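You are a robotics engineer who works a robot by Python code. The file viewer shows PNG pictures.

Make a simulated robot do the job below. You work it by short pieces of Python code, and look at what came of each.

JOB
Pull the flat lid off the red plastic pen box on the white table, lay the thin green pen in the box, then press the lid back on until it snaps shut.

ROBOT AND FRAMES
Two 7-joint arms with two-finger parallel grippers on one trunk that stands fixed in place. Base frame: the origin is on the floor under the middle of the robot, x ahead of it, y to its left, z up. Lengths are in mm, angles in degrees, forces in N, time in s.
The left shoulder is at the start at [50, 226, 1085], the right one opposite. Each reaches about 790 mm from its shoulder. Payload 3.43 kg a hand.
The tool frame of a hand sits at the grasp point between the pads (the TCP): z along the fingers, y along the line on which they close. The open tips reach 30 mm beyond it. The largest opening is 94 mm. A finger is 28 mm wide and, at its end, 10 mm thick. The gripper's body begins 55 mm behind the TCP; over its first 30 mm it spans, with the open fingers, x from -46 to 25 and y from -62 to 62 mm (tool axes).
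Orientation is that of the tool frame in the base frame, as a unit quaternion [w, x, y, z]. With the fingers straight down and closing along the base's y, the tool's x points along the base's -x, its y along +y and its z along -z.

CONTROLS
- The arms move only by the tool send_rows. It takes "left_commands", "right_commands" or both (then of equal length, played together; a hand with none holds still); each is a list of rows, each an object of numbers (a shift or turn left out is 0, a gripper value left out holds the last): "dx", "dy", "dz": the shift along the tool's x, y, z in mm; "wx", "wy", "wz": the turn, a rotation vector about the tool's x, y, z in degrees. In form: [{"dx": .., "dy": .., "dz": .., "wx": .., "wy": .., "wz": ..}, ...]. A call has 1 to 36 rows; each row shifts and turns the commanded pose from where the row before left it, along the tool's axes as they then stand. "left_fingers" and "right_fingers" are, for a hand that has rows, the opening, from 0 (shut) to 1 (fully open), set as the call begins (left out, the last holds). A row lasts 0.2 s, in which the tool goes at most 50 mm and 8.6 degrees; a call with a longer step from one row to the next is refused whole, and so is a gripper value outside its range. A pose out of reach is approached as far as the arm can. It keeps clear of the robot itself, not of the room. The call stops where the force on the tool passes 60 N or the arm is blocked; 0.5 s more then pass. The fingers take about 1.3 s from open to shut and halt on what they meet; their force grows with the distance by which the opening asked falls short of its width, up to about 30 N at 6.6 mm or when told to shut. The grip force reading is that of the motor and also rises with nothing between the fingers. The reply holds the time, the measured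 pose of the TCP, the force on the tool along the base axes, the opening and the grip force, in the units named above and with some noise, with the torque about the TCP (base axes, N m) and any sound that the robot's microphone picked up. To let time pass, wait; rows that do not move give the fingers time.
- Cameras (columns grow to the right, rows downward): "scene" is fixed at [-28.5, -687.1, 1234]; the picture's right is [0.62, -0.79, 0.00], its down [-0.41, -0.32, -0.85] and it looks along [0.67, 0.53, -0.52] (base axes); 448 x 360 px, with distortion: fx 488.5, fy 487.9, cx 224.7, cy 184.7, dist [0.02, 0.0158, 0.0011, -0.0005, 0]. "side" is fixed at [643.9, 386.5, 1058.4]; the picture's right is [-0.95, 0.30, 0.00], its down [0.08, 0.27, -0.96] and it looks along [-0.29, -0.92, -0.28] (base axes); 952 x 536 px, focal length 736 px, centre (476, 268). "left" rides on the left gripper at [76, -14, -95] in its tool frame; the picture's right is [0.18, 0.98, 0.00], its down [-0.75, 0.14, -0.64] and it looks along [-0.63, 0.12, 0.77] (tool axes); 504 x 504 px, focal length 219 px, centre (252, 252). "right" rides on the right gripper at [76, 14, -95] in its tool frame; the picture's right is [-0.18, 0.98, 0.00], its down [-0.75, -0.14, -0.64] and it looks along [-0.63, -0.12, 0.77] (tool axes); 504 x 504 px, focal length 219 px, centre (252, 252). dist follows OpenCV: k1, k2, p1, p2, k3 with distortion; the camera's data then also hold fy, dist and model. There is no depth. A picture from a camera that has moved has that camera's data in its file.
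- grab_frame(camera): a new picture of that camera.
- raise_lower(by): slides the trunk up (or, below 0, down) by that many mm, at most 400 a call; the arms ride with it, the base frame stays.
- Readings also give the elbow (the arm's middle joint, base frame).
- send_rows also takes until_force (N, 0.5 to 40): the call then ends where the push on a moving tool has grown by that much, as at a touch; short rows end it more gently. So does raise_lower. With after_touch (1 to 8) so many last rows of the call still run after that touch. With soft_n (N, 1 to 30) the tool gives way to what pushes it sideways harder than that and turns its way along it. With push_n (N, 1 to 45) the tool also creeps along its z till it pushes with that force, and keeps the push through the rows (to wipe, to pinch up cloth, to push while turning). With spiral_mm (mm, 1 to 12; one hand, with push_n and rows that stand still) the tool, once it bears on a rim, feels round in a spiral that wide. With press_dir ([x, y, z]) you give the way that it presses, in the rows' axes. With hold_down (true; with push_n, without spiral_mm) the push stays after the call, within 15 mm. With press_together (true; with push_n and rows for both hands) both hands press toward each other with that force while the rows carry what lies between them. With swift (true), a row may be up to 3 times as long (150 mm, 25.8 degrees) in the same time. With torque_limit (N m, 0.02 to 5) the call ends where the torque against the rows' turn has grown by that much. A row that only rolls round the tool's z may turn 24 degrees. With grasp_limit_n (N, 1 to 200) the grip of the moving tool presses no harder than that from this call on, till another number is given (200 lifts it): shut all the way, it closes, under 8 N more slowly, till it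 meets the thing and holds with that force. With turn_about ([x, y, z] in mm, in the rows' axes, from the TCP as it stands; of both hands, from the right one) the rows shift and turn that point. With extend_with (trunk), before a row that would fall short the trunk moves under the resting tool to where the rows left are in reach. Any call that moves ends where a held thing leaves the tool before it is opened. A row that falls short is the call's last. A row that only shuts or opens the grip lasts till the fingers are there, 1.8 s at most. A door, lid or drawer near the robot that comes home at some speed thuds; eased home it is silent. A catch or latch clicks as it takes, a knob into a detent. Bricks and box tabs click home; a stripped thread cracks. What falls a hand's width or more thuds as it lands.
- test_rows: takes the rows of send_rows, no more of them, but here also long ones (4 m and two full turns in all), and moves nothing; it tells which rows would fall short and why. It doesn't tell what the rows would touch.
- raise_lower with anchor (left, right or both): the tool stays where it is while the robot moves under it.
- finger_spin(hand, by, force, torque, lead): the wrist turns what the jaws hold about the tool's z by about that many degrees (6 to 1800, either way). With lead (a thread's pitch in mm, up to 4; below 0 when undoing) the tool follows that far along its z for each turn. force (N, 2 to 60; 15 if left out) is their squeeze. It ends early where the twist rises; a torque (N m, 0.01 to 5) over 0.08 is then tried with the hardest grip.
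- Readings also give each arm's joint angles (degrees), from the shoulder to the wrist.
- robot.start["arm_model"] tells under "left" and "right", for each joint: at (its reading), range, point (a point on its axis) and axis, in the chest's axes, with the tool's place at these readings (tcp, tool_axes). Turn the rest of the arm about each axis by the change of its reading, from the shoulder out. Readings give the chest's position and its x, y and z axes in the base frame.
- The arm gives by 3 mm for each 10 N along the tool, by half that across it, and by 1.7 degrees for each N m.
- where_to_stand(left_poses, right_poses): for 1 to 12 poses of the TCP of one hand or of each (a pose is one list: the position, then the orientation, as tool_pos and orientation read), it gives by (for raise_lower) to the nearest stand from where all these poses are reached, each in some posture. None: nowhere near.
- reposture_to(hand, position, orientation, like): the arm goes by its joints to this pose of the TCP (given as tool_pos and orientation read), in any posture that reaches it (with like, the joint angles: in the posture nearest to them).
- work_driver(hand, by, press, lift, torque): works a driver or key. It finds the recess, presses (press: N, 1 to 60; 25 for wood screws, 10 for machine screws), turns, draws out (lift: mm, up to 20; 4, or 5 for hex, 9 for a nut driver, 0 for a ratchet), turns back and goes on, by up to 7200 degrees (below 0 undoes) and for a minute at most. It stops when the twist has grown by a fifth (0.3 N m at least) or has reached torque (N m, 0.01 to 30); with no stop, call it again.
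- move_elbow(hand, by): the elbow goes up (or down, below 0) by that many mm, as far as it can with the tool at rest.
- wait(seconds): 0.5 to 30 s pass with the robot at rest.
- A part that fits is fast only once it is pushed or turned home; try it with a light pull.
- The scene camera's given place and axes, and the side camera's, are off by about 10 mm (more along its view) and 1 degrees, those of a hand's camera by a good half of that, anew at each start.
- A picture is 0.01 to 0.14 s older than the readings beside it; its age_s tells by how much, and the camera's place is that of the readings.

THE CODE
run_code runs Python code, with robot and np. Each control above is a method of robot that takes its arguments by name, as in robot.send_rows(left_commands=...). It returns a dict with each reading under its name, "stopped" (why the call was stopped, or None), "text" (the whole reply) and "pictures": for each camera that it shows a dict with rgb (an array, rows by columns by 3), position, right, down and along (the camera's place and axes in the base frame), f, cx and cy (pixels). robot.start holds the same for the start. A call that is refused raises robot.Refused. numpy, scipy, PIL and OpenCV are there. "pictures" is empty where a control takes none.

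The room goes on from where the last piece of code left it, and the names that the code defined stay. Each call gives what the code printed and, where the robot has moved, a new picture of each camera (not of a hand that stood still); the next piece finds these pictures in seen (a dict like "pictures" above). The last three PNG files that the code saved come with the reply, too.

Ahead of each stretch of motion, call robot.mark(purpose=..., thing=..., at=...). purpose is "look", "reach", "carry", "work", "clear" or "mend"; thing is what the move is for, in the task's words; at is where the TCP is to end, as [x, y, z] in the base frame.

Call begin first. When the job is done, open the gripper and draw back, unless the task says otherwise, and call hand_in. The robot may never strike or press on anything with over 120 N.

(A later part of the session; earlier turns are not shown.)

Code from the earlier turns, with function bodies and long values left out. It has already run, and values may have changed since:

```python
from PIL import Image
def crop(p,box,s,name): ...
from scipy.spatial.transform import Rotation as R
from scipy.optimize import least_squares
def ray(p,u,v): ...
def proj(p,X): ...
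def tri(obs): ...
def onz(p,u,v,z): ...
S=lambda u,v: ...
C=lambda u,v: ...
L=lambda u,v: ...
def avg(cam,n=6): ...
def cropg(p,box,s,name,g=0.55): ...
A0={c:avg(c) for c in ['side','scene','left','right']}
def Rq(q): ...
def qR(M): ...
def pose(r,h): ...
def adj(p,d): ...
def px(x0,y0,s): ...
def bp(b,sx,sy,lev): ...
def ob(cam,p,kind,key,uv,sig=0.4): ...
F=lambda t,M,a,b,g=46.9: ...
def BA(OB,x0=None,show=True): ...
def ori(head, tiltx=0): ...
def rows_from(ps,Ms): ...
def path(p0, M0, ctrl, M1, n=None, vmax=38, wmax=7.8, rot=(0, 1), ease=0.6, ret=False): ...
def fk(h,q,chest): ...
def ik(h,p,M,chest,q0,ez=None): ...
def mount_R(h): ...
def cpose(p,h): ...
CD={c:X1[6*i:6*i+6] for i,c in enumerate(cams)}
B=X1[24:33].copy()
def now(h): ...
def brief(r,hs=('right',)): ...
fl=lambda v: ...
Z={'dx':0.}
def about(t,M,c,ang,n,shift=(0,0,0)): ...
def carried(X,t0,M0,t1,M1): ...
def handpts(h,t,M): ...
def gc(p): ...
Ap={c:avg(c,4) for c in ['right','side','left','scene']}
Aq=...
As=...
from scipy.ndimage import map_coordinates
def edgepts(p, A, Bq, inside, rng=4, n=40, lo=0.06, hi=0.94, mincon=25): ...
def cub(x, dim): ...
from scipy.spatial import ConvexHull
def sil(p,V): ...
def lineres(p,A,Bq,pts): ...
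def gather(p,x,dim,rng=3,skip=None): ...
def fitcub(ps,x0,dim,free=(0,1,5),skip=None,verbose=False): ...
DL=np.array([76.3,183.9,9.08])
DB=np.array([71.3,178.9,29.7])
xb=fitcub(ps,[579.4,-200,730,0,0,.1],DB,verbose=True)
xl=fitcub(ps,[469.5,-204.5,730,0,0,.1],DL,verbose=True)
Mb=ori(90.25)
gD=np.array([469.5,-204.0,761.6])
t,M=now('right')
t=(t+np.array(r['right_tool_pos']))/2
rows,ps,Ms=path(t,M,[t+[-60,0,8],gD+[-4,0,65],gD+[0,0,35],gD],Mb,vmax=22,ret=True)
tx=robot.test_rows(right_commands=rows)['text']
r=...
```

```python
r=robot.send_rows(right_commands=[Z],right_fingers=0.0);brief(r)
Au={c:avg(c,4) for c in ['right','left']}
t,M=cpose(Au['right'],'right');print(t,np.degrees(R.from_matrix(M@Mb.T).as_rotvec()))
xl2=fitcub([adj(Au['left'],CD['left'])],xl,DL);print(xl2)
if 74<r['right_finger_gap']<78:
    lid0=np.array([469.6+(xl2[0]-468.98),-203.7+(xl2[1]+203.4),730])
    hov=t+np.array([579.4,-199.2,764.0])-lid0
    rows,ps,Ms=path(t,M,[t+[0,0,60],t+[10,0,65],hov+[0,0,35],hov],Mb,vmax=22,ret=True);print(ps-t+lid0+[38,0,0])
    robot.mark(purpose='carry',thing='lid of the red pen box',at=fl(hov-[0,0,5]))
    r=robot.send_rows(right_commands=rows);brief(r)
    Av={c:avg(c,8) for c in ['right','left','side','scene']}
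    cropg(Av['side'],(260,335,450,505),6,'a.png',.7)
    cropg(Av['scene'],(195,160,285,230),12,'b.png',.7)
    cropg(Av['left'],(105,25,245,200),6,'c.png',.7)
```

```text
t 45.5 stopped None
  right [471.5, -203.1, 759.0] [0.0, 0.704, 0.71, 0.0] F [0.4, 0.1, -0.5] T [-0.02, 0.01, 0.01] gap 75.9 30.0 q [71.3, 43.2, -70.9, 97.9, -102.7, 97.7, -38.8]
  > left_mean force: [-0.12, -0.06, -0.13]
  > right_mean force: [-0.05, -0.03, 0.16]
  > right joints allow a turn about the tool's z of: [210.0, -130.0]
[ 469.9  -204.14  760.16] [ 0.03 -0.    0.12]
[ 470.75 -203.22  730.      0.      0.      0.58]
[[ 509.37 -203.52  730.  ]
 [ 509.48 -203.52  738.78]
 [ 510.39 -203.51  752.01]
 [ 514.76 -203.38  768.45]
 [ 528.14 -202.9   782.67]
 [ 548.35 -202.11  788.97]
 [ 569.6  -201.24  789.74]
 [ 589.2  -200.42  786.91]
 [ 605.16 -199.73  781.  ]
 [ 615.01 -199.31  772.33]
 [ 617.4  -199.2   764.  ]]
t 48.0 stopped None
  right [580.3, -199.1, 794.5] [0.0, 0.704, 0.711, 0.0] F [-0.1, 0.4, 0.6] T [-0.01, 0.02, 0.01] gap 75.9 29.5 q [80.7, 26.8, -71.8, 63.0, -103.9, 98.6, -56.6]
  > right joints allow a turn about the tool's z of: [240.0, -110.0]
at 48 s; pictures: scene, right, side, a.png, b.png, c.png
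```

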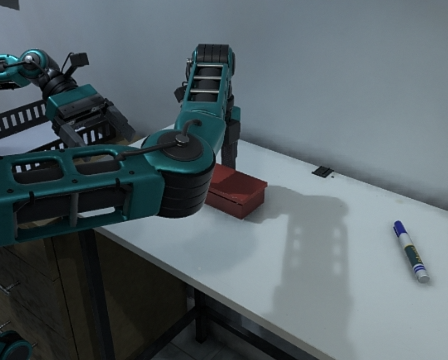

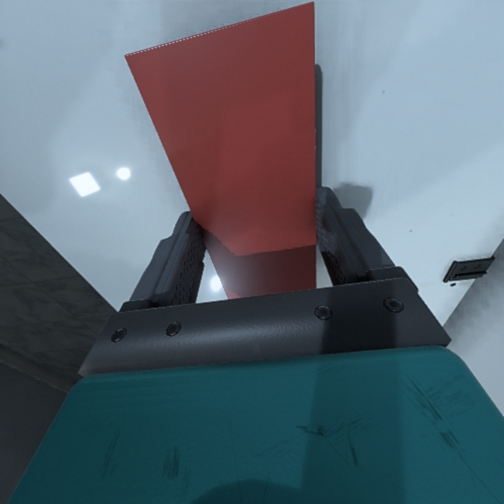

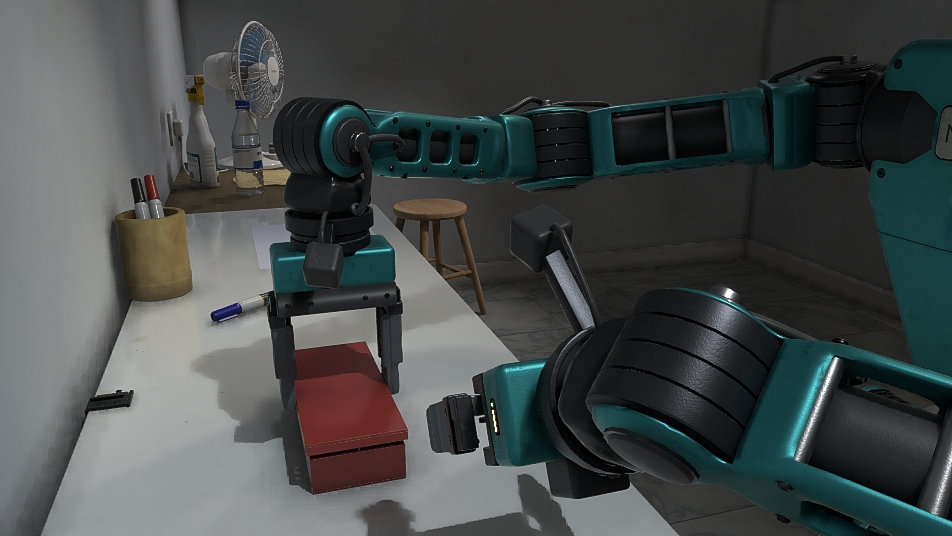

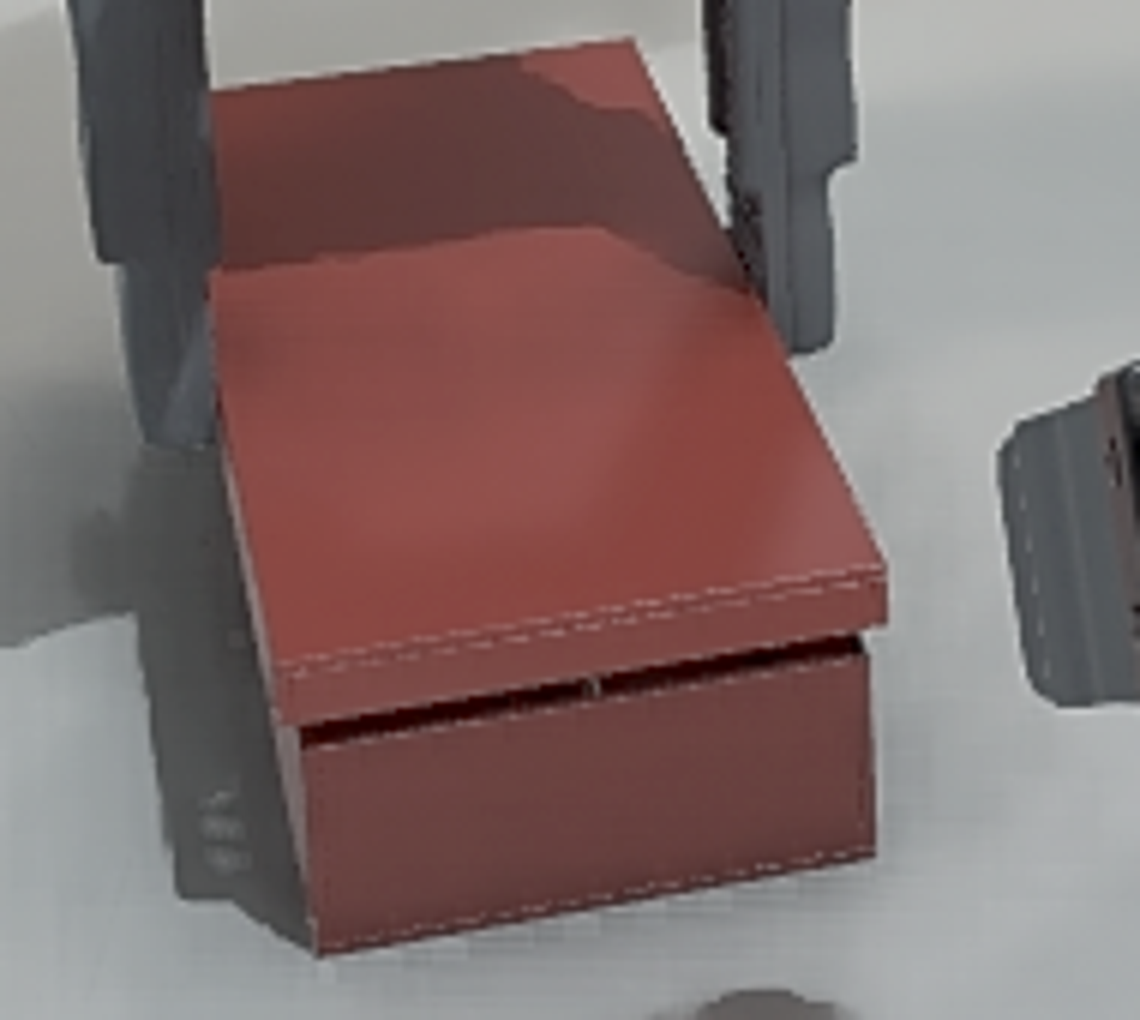

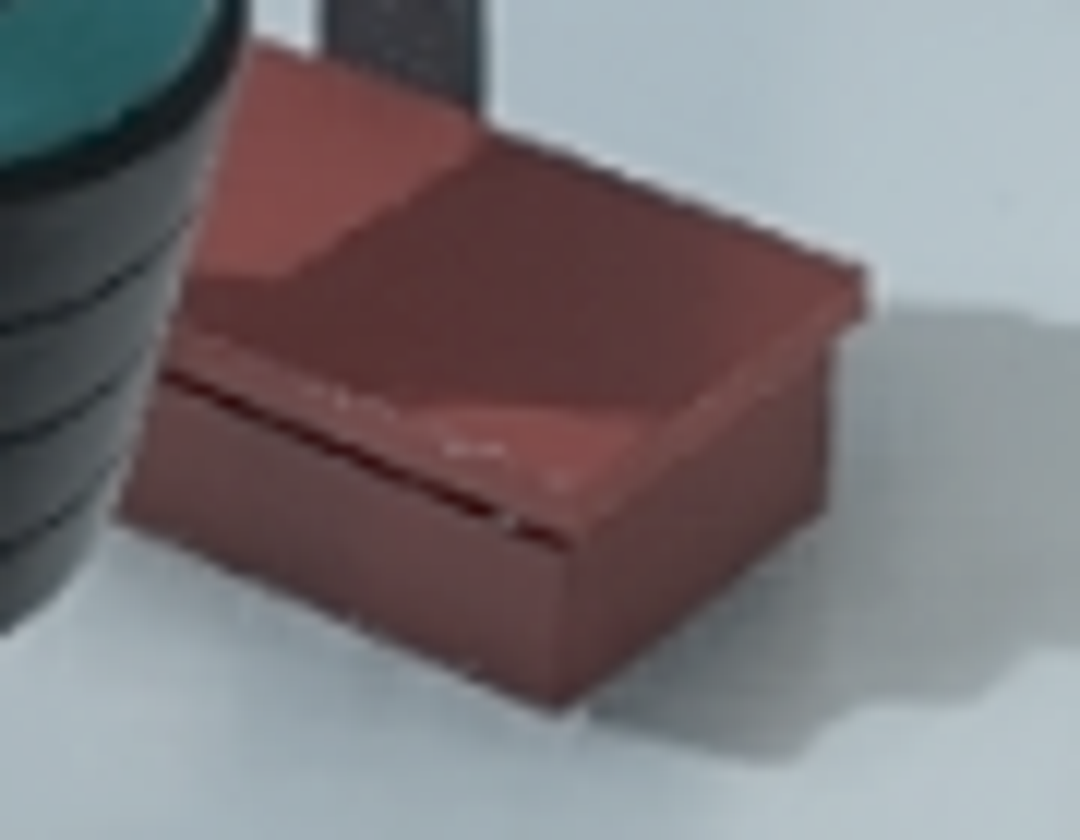

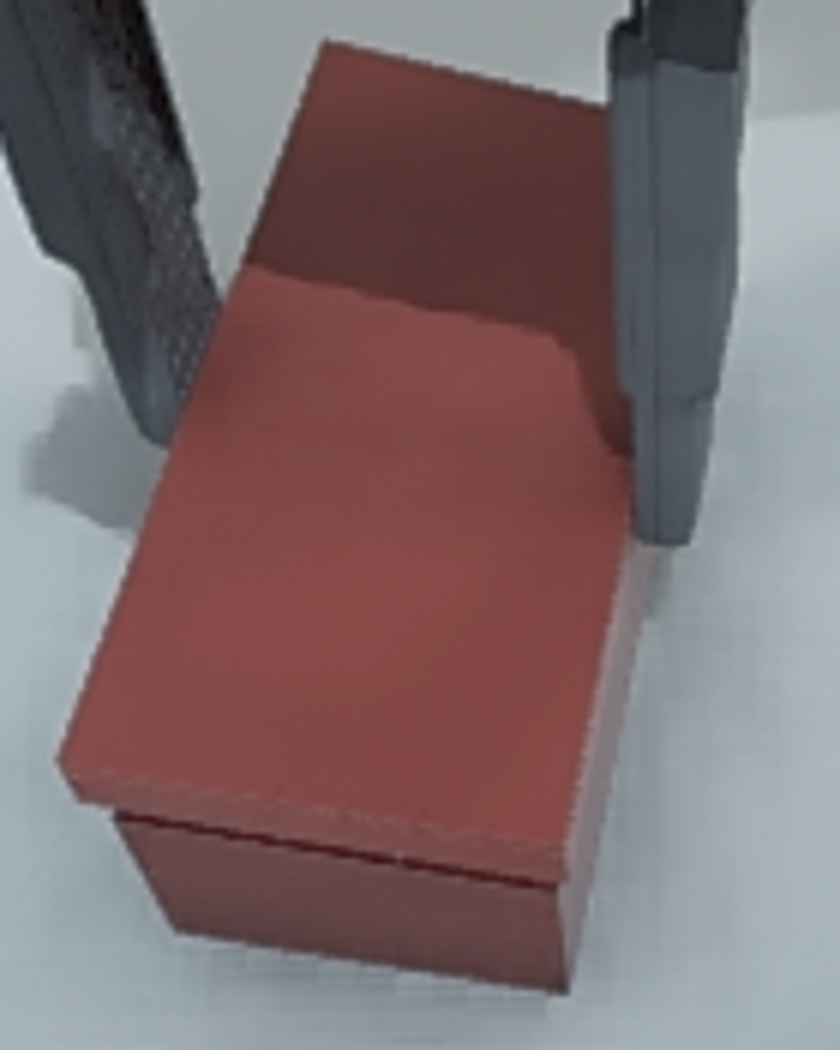

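```python
xl0=np.array([B[0],B[1],B[3]+B[6]-B[7],0,0,B[2]]);xb0=np.array([B[0],B[1],B[3],0,0,B[2]])
def difffit(AA,x0,xg,dim,free,skip=None):
    x=np.array(xg,float);free=list(free)
    ref={}
    for c in ['side','scene']:
        p=adj(A0[c],CD[c]);V=cub(x0,dim)
        for a,b,pts in gather(p,x0,dim,2,skip):
            rr=lineres(p,V[a],V[b],pts);A_,B_=proj(p,[V[a],V[b]]);s=(pts-A_)@(B_-A_)/np.sum((B_-A_)**2)
            ref[c,a,b]=np.polyfit(s,rr,1) if len(pts)>20 else np.array([0,np.median(rr)])
    for rng in(4,2,2):
        E=[(c,adj(AA[c],CD[c]),a,b,pts) for c in ['side','scene'] for a,b,pts in gather(adj(AA[c],CD[c]),x,dim,rng,skip) if (c,a,b) in ref]
        def parts(v):
            y=x.copy();y[free]=v;V=cub(y,dim);o=[]
            for c,p,a,b,pts in E:
                A_,B_=proj(p,[V[a],V[b]]);s=(pts-A_)@(B_-A_)/np.sum((B_-A_)**2)
                o.append(lineres(p,V[a],V[b],pts)-np.polyval(ref[c,a,b],s))
            return o
        s=least_squares(lambda v:np.concatenate(parts(v)+[.03*(v-np.array(xg)[free])]),x[free],loss='soft_l1',f_scale=.2);x[free]=s.x
    print([(e[0],e[2],e[3],len(o),round(float(np.median(o)),2)) for e,o in zip(E,parts(s.x))])
    print(x,'sd',0.15*np.sqrt(np.diag(np.linalg.inv(s.jac.T@s.jac))))
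    return x
xbn=difffit(Av,xb0,xb,DB,(0,1,5),skip=lambda a,b:a[2]==1 and b[2]==1)
xbn2=difffit(Ap,xb0,xb,DB,(0,1,5),skip=lambda a,b:a[2]==1 and b[2]==1)
xln=difffit(Av,xl0,[579.4,-199.2,764,0,0,.3],DL,(0,1,2,5))
print(fitcub([adj(Av[c],CD[c]) for c in ['side','scene','left']],xln,DL,free=range(6),verbose=True))
print(fitcub([adj(Av['right'],CD['right'])],xln,DL,free=(0,1,2,5)))
t,M=cpose(Av['right'],'right');print(t,np.degrees(R.from_matrix(M@Mb.T).as_rotvec()))
def pair(c,box,s,name,As_):
    ims=[]
    for AA in As_:
        a=(255*(AA[c]['rgb']/255.)**.7).astype(np.uint8);im=Image.fromarray(a).crop(box);ims.append(np.array(im.resize((im.width*s,im.height*s),Image.BICUBIC)))
    Image.fromarray(np.vstack(ims)).save(name)
pair('side',(295,422,420,497),9,'a.png',[A0,Av]);pair('scene',(225,175,275,223),14,'b.png',[A0,Av])
```

```text
[('side', (-1, 1, 0), (1, 1, 0), 60, 0.02), ('side', (-1, 1, 1), (-1, 1, 0), 22, 0.02), ('scene', (1, -1, 1), (1, -1, 0), 8, -0.03), ('scene', (1, -1, 0), (-1, -1, 0), 19, -0.02), ('scene', (-1, -1, 0), (-1, 1, 0), 26, -0.02)]
[ 579.36 -199.46  730.      0.      0.      0.29] sd [0.05 0.03 0.04]
[('side', (-1, 1, 0), (1, 1, 0), 60, -0.02), ('side', (1, -1, 0), (1, -1, 1), 16, 0.76), ('side', (-1, 1, 1), (-1, 1, 0), 22, -0.02), ('scene', (1, -1, 1), (1, -1, 0), 8, -0.21), ('scene', (1, -1, 0), (-1, -1, 0), 6, 0.05), ('scene', (-1, -1, 0), (-1, 1, 0), 53, 0.2), ('scene', (-1, 1, 0), (-1, 1, 1), 8, 0.13)]
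[ 578.85 -199.46  730.      0.      0.     -0.18] sd [0.04 0.03 0.03]
[('side', (1, -1, 1), (-1, -1, 1), 49, 0.03), ('side', (-1, -1, 1), (-1, 1, 1), 45, -0.01), ('side', (-1, 1, 1), (-1, 1, 0), 7, 0.03), ('scene', (1, 1, 1), (1, -1, 1), 26, 0.03), ('scene', (1, -1, 0), (-1, -1, 0), 3, 0.48)]
[ 579.95 -200.2   763.98    0.      0.      0.62] sd [0.03 0.16 0.06 0.02]
    [((1, -1, 1), (-1, -1, 1), 44, -0.69), ((-1, -1, 1), (-1, 1, 1), 44, 0.07), ((-1, 1, 1), (-1, 1, 0), 6, -0.47)]
    [((1, 1, 1), (1, -1, 1), 26, -1.35), ((1, -1, 0), (-1, -1, 0), 3, 0.03)]
    [((-1, -1, 0), (-1, 1, 0), 24, 0.58), ((-1, 1, 0), (1, 1, 0), 3, 0.33), ((1, 1, 0), (1, 1, 1), 5, 0.06), ((1, 1, 1), (1, -1, 1), 46, 0.3), ((1, -1, 1), (-1, -1, 1), 22, 0.59)]
[ 579.55 -201.79  762.59    0.04    2.86    0.53]
[ 579.09 -201.    762.66    0.      0.      0.53]
[ 579.2  -199.07  795.89] [-0.05  0.09  0.09]
at 48 s; pictures: a.png, b.png
```

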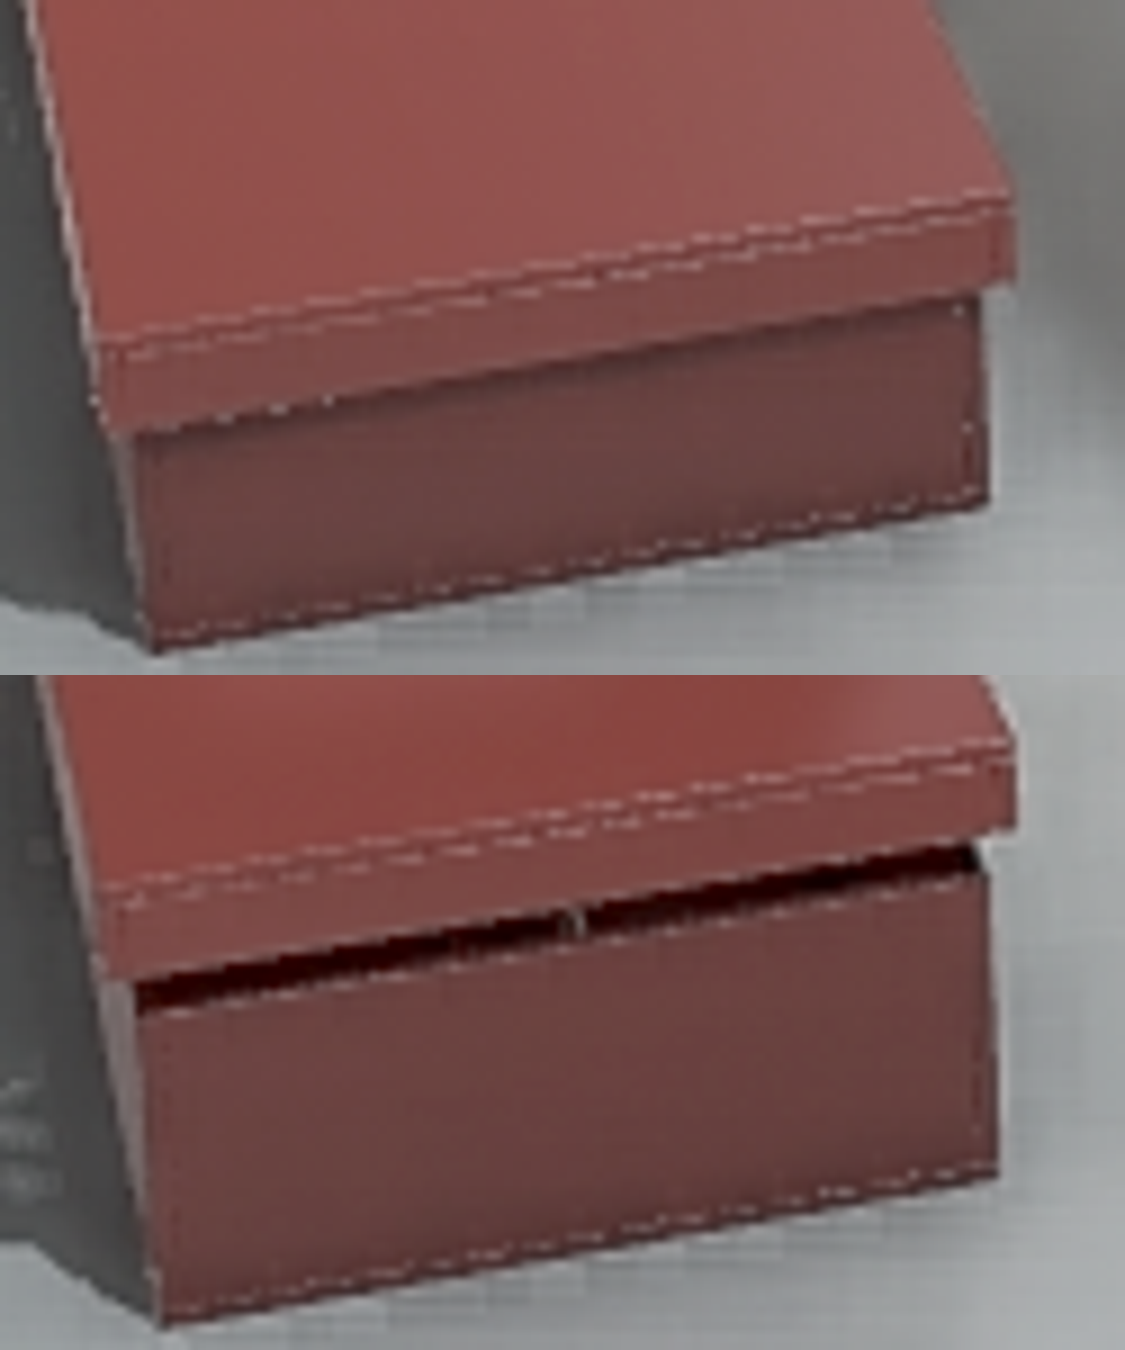

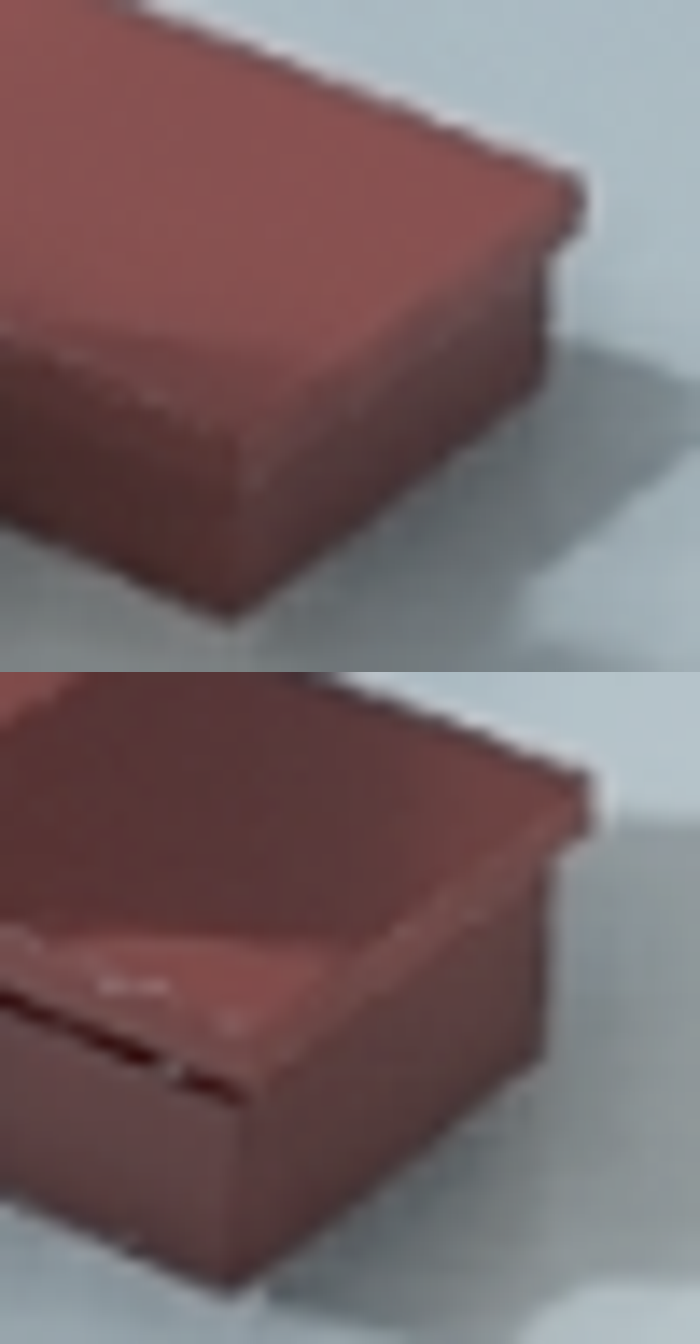

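```python
def nudge(d,yaw=0,n=1):
    t,M=now('right');return path(t,M,[t+np.array(d,float)],R.from_euler('z',yaw,degrees=True).as_matrix()@M,n=n,ease=0)
r=robot.send_rows(right_commands=nudge([-0.55,0.7,-2.8],-0.3,2),until_force=4);brief(r)
Aw={c:avg(c,8) for c in ['side','scene']}
xbn=difffit(Aw,xb0,xb,DB,(0,1,5),skip=lambda a,b:a[2]==1 and b[2]==1)
xln=difffit(Aw,xl0,[579.4,-199.4,761.2,0,0,.3],DL,(0,1,2,5))
pair('side',(295,422,420,497),9,'a.png',[A0,Aw]);pair('scene',(225,175,275,223),14,'b.png',[A0,Aw])
```

```text
t 48.7 stopped None
  right [579.2, -199.3, 791.8] [0.0, 0.708, 0.706, 0.0] F [0.3, 0.0, 0.3] T [0.01, -0.01, 0.03] gap 75.9 29.6 q [80.5, 26.9, -71.8, 63.3, -104.0, 98.4, -55.9]
  > right joints allow a turn about the tool's z of: [230.0, -110.0]
[('side', (-1, 1, 0), (1, 1, 0), 60, 0.03), ('side', (-1, 1, 1), (-1, 1, 0), 22, 0.02), ('scene', (1, -1, 1), (1, -1, 0), 8, -0.03), ('scene', (1, -1, 0), (-1, -1, 0), 19, 0.02), ('scene', (-1, -1, 0), (-1, 1, 0), 25, -0.04)]
[ 579.33 -199.46  730.      0.      0.      0.27] sd [0.05 0.03 0.04]
[('side', (1, -1, 1), (-1, -1, 1), 49, 0.01), ('side', (-1, -1, 1), (-1, 1, 1), 43, 0.01), ('side', (-1, 1, 1), (-1, 1, 0), 7, 0.07), ('scene', (1, 1, 1), (1, -1, 1), 25, -0.02), ('scene', (1, -1, 0), (-1, -1, 0), 3, -0.32)]
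[ 579.06 -199.87  762.32    0.      0.      0.09] sd [0.03 0.17 0.07 0.02]
at 49 s; pictures: scene, side, a.png, b.png
```

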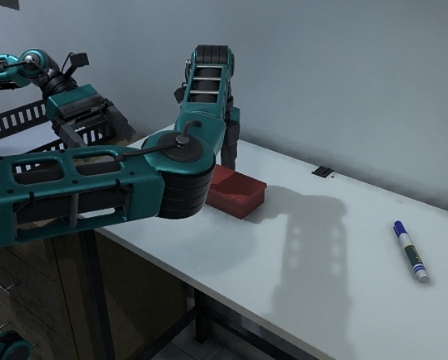

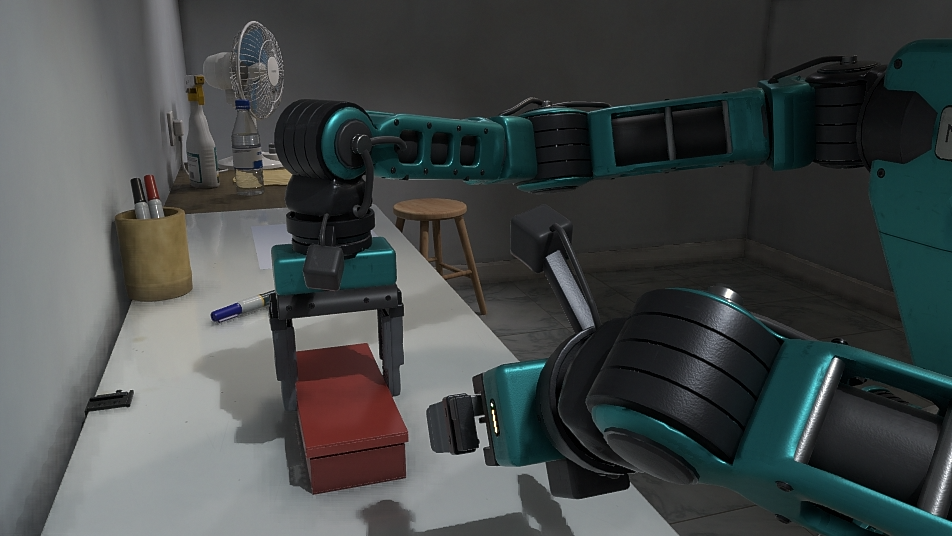

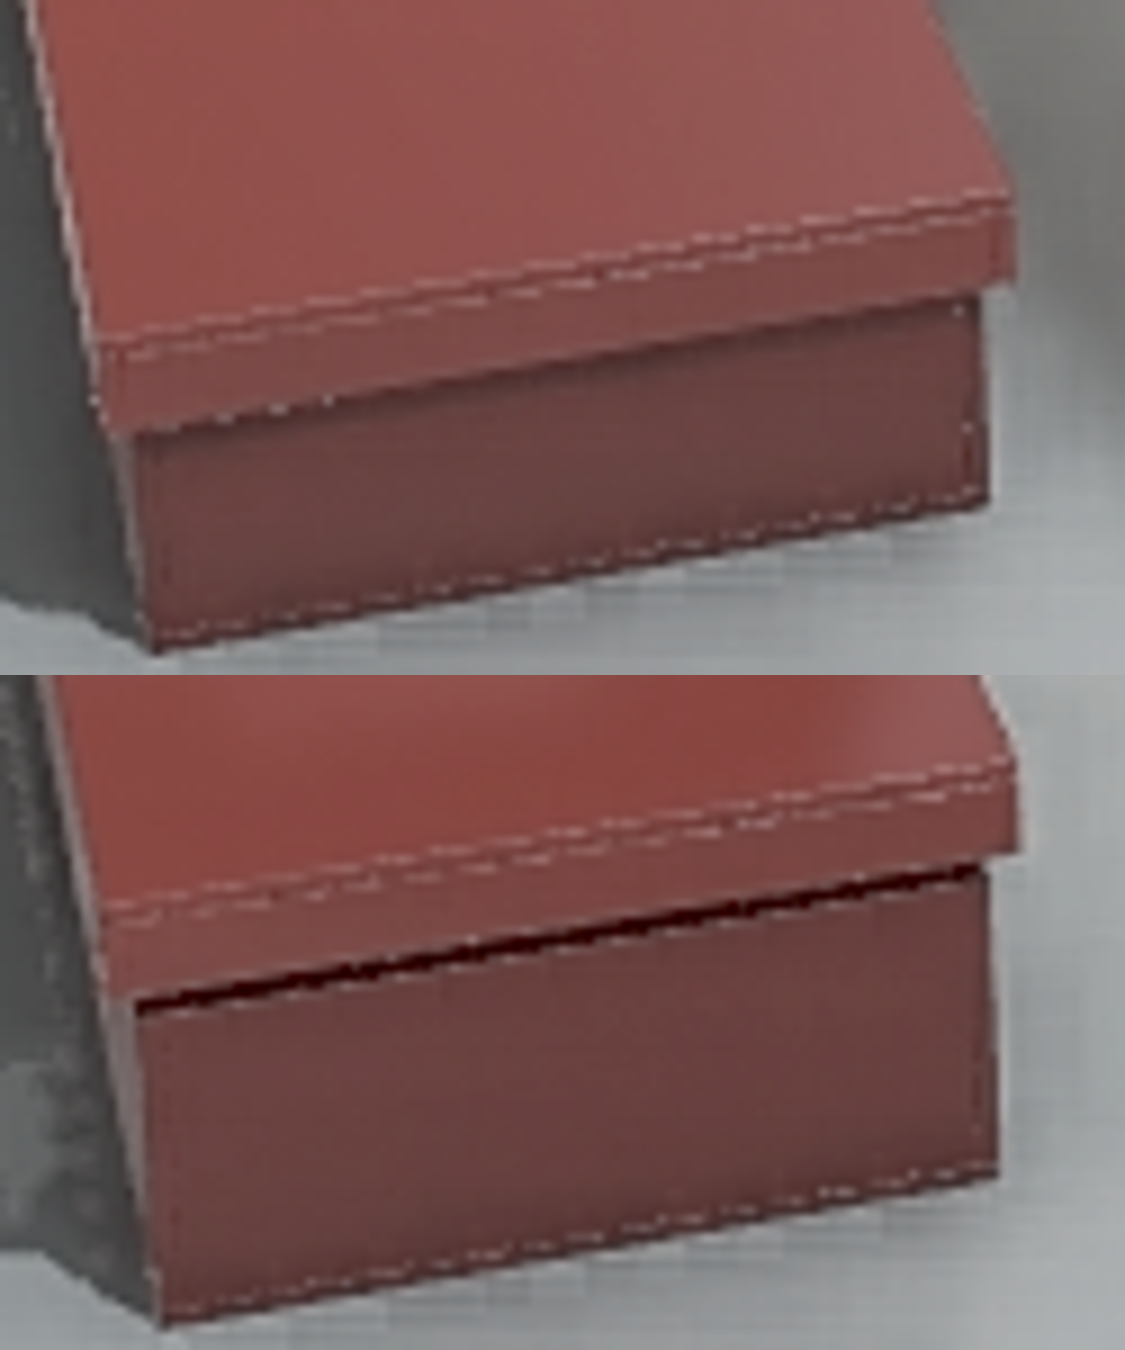

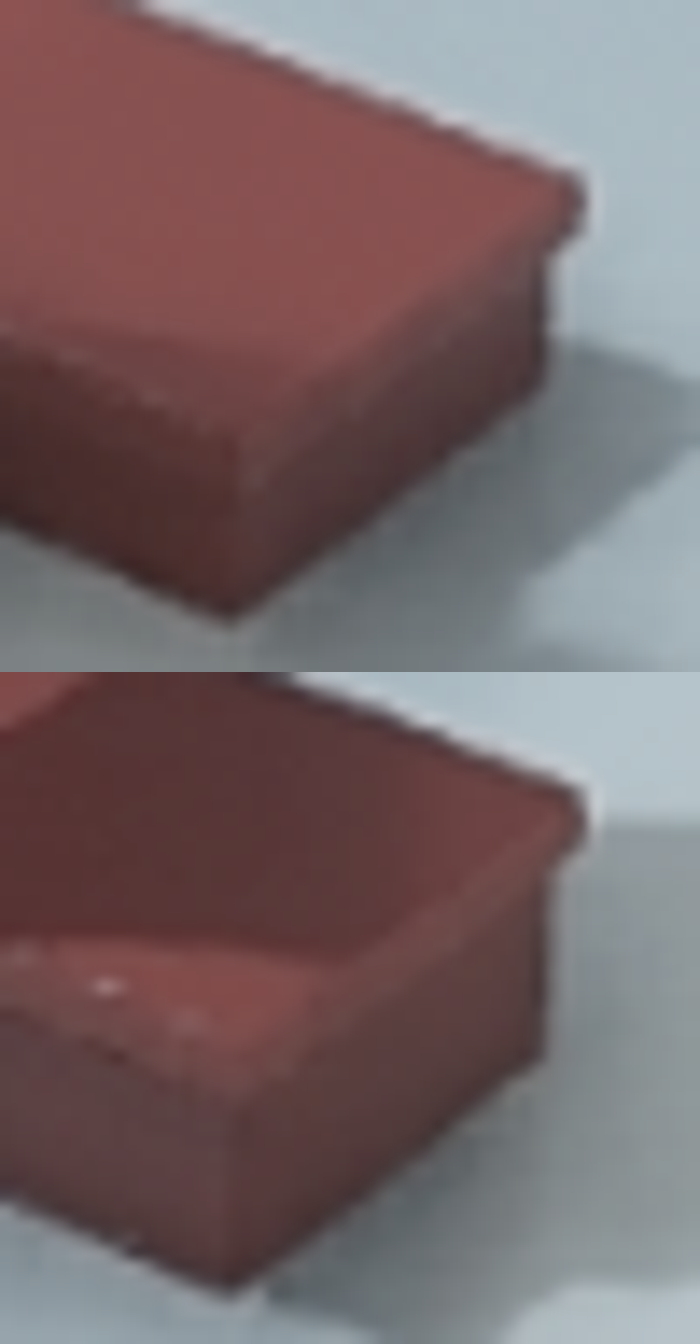

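```python
robot.mark(purpose='work',thing='lid of the red pen box',at=[579.4,-199.1,782.8])
r=robot.send_rows(right_commands=nudge([0.2,0.2,-1.8],0.1,1)+[dict(dz=1.8)]*5,until_force=6);brief(r)
Ax={c:avg(c,8) for c in ['side','scene']}
xbn=difffit(Ax,xb0,xb,DB,(0,1,5),skip=lambda a,b:a[2]==1 and b[2]==1)
xln=difffit(Ax,xl0,[579.4,-199.4,r['right_tool_pos'][2]-30,0,0,.3],DL,(0,1,2,5))
pair('side',(295,422,420,497),9,'a.png',[A0,Ax]);pair('scene',(225,175,275,223),14,'b.png',[A0,Ax])
```

```text
t 50.3 stopped stopped in row 5 (right hand): the force on the tool changed by as much as was asked; the commanded pose now lies on the row's line, as far along as the tool got
  right [578.1, -198.6, 789.1] [0.0, 0.708, 0.706, 0.003] F [0.2, -1.0, 0.1] T [-0.02, 0.05, 0.0] gap 75.9 30.3 q [80.1, 27.1, -71.8, 63.7, -104.0, 97.8, -55.7]
  > right joints allow a turn about the tool's z of: [240.0, -110.0]
  > stopped in row 5 (right hand): the force on the tool changed by as much as was asked; the commanded pose now lies on the row's line, as far along as the tool got
[('side', (-1, 1, 0), (1, 1, 0), 60, -0.0), ('side', (-1, 1, 1), (-1, 1, 0), 21, 0.01), ('scene', (1, -1, 1), (1, -1, 0), 8, -0.07), ('scene', (1, -1, 0), (-1, -1, 0), 19, -0.01), ('scene', (-1, -1, 0), (-1, 1, 0), 24, -0.01)]
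[ 579.57 -199.44  730.      0.      0.      0.15] sd [0.05 0.03 0.04]
[('side', (1, -1, 1), (-1, -1, 1), 49, 0.01), ('side', (-1, -1, 1), (-1, 1, 1), 44, 0.0), ('side', (-1, 1, 1), (-1, 1, 0), 7, -0.02), ('scene', (1, 1, 1), (1, -1, 1), 25, 0.01)]
[ 579.56 -199.07  758.62    0.      0.      0.04] sd [0.03 0.17 0.07 0.02]
at 50 s; pictures: scene, right, side, a.png, b.png
```

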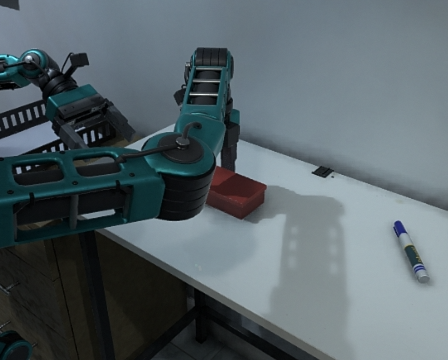

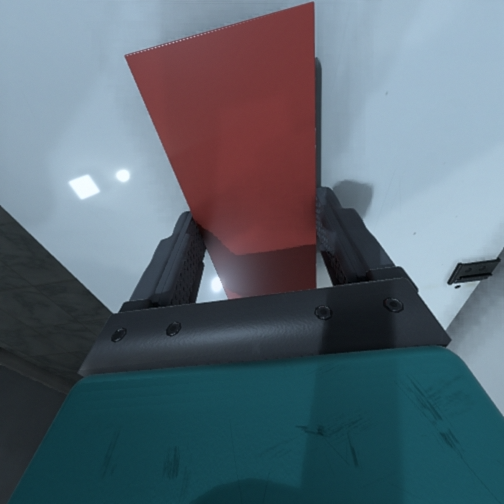

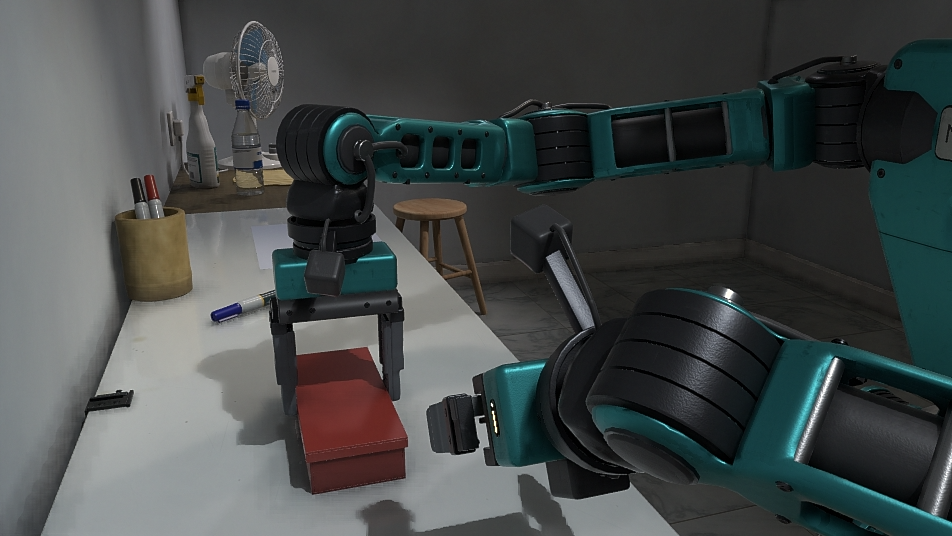

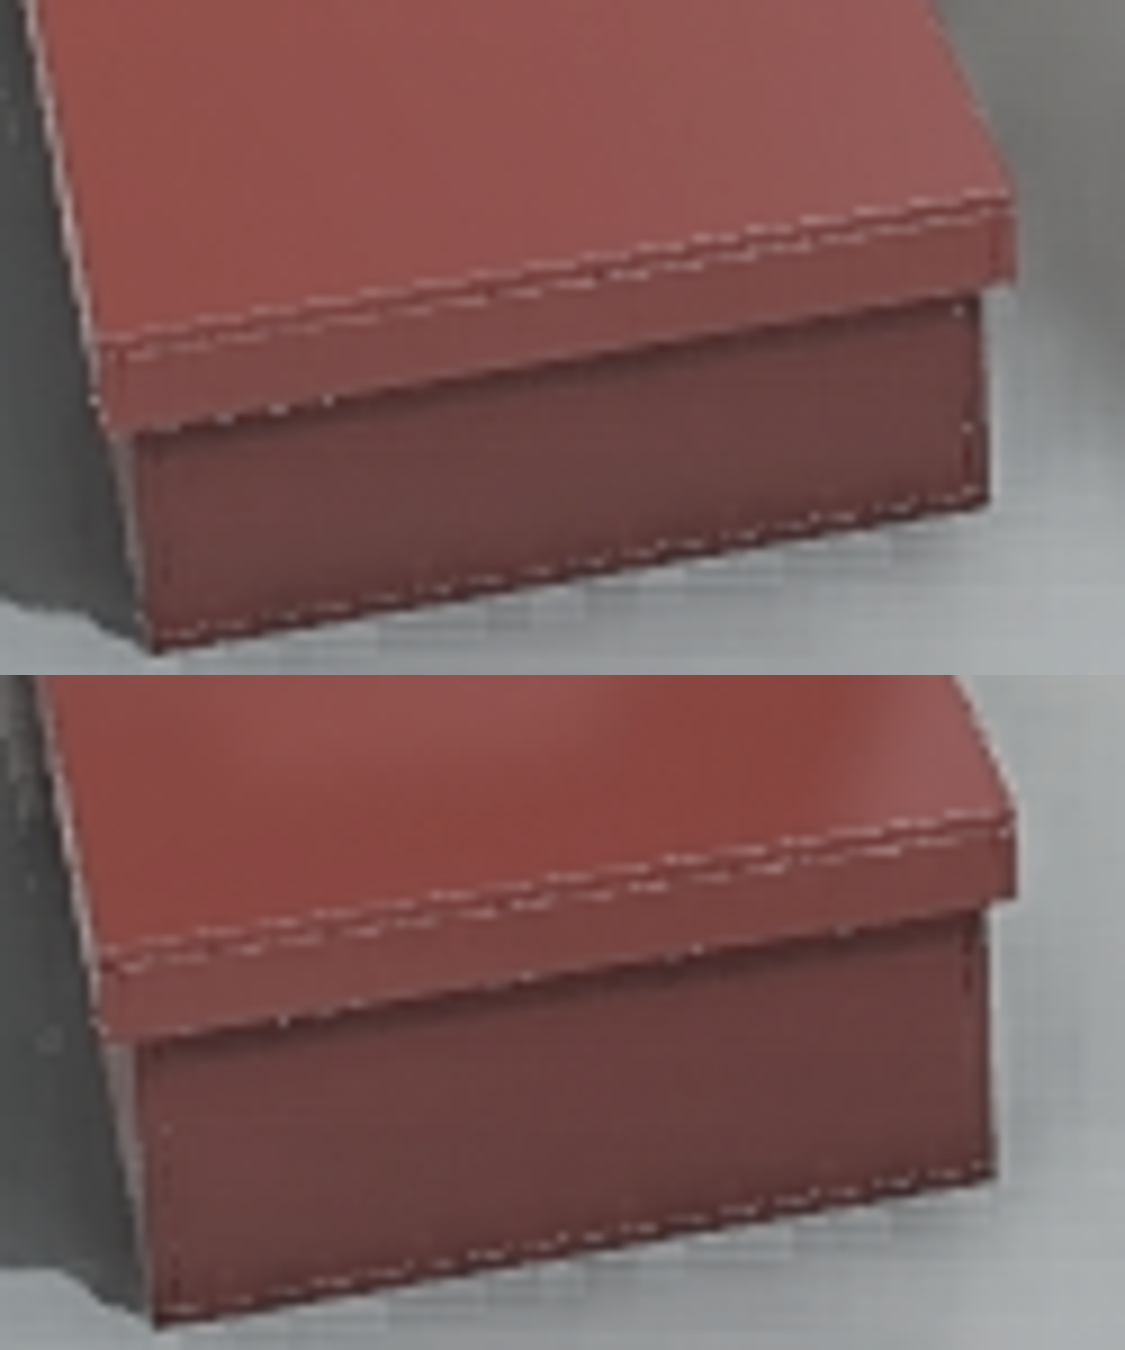

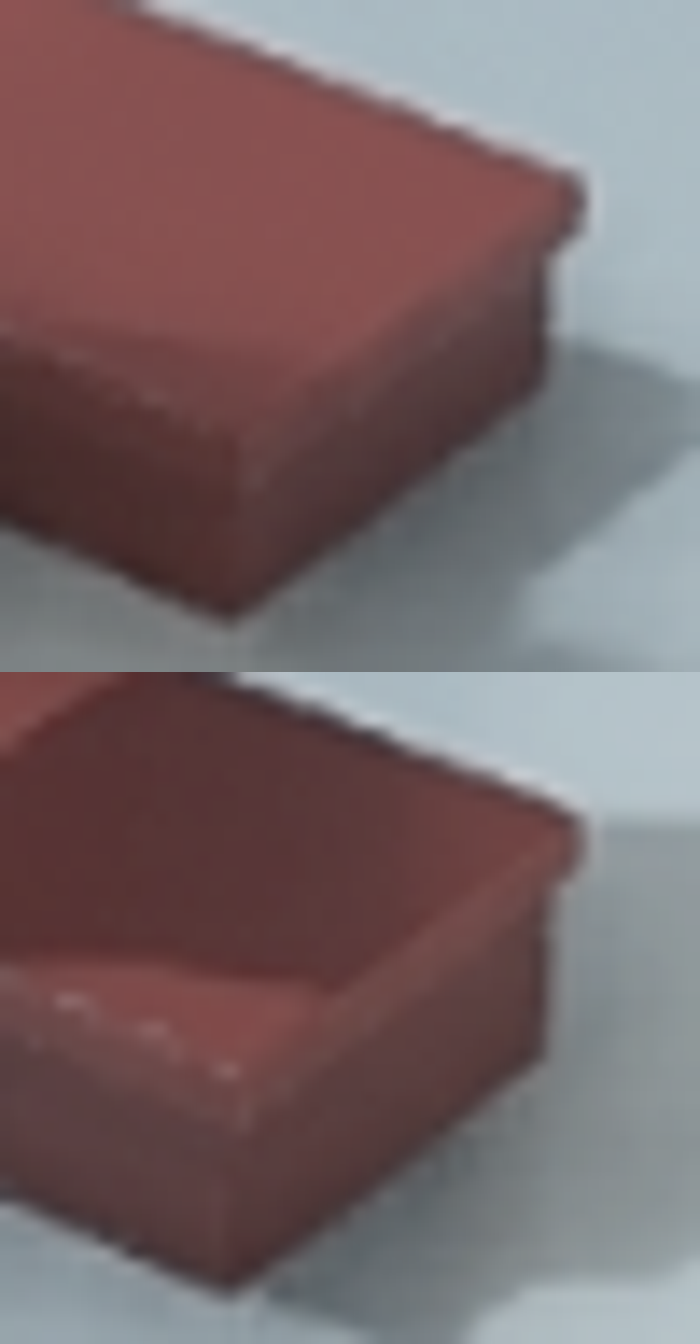

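```python
r=robot.send_rows(right_commands=[dict(dz=2.0)]*7,until_force=28);brief(r)
Ay={c:avg(c,8) for c in ['side','scene']}
xbn=difffit(Ay,xb0,xb,DB,(0,1,5),skip=lambda a,b:a[2]==1 and b[2]==1)
xln=difffit(Ay,xl0,[579.4,-199.4,r['right_tool_pos'][2]-30,0,0,.2],DL,(0,1,2,5));print(xl0)
pair('side',(295,422,420,497),9,'a.png',[A0,Ay]);pair('scene',(225,175,275,223),14,'b.png',[A0,Ay])
```

```text
t 51.9 stopped None
  right [579.7, -199.5, 785.2] [0.001, 0.708, 0.706, 0.003] F [-2.0, -1.2, 14.4] T [-0.05, 0.17, 0.0] gap 75.9 29.9 q [79.5, 27.0, -72.0, 63.3, -104.3, 97.1, -55.9]
  > right joints allow a turn about the tool's z of: [230.0, -110.0]
[('side', (-1, 1, 0), (1, 1, 0), 60, -0.01), ('side', (-1, 1, 1), (-1, 1, 0), 17, 0.01), ('scene', (1, -1, 1), (1, -1, 0), 8, -0.16), ('scene', (1, -1, 0), (-1, -1, 0), 19, -0.03), ('scene', (-1, -1, 0), (-1, 1, 0), 24, -0.06)]
[ 579.32 -199.13  730.      0.      0.     -0.04] sd [0.06 0.03 0.04]
[('side', (1, -1, 1), (-1, -1, 1), 48, 0.02), ('side', (-1, -1, 1), (-1, 1, 1), 42, 0.02), ('side', (-1, 1, 1), (-1, 1, 0), 6, 0.11), ('scene', (1, 1, 1), (1, -1, 1), 25, 0.0)]
[ 579.18 -198.18  753.37    0.      0.      0.08] sd [0.03 0.17 0.07 0.02]
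[ 579.95 -199.46  752.6     0.      0.      0.1 ]
at 52 s; pictures: scene, right, side, a.png, b.png
```

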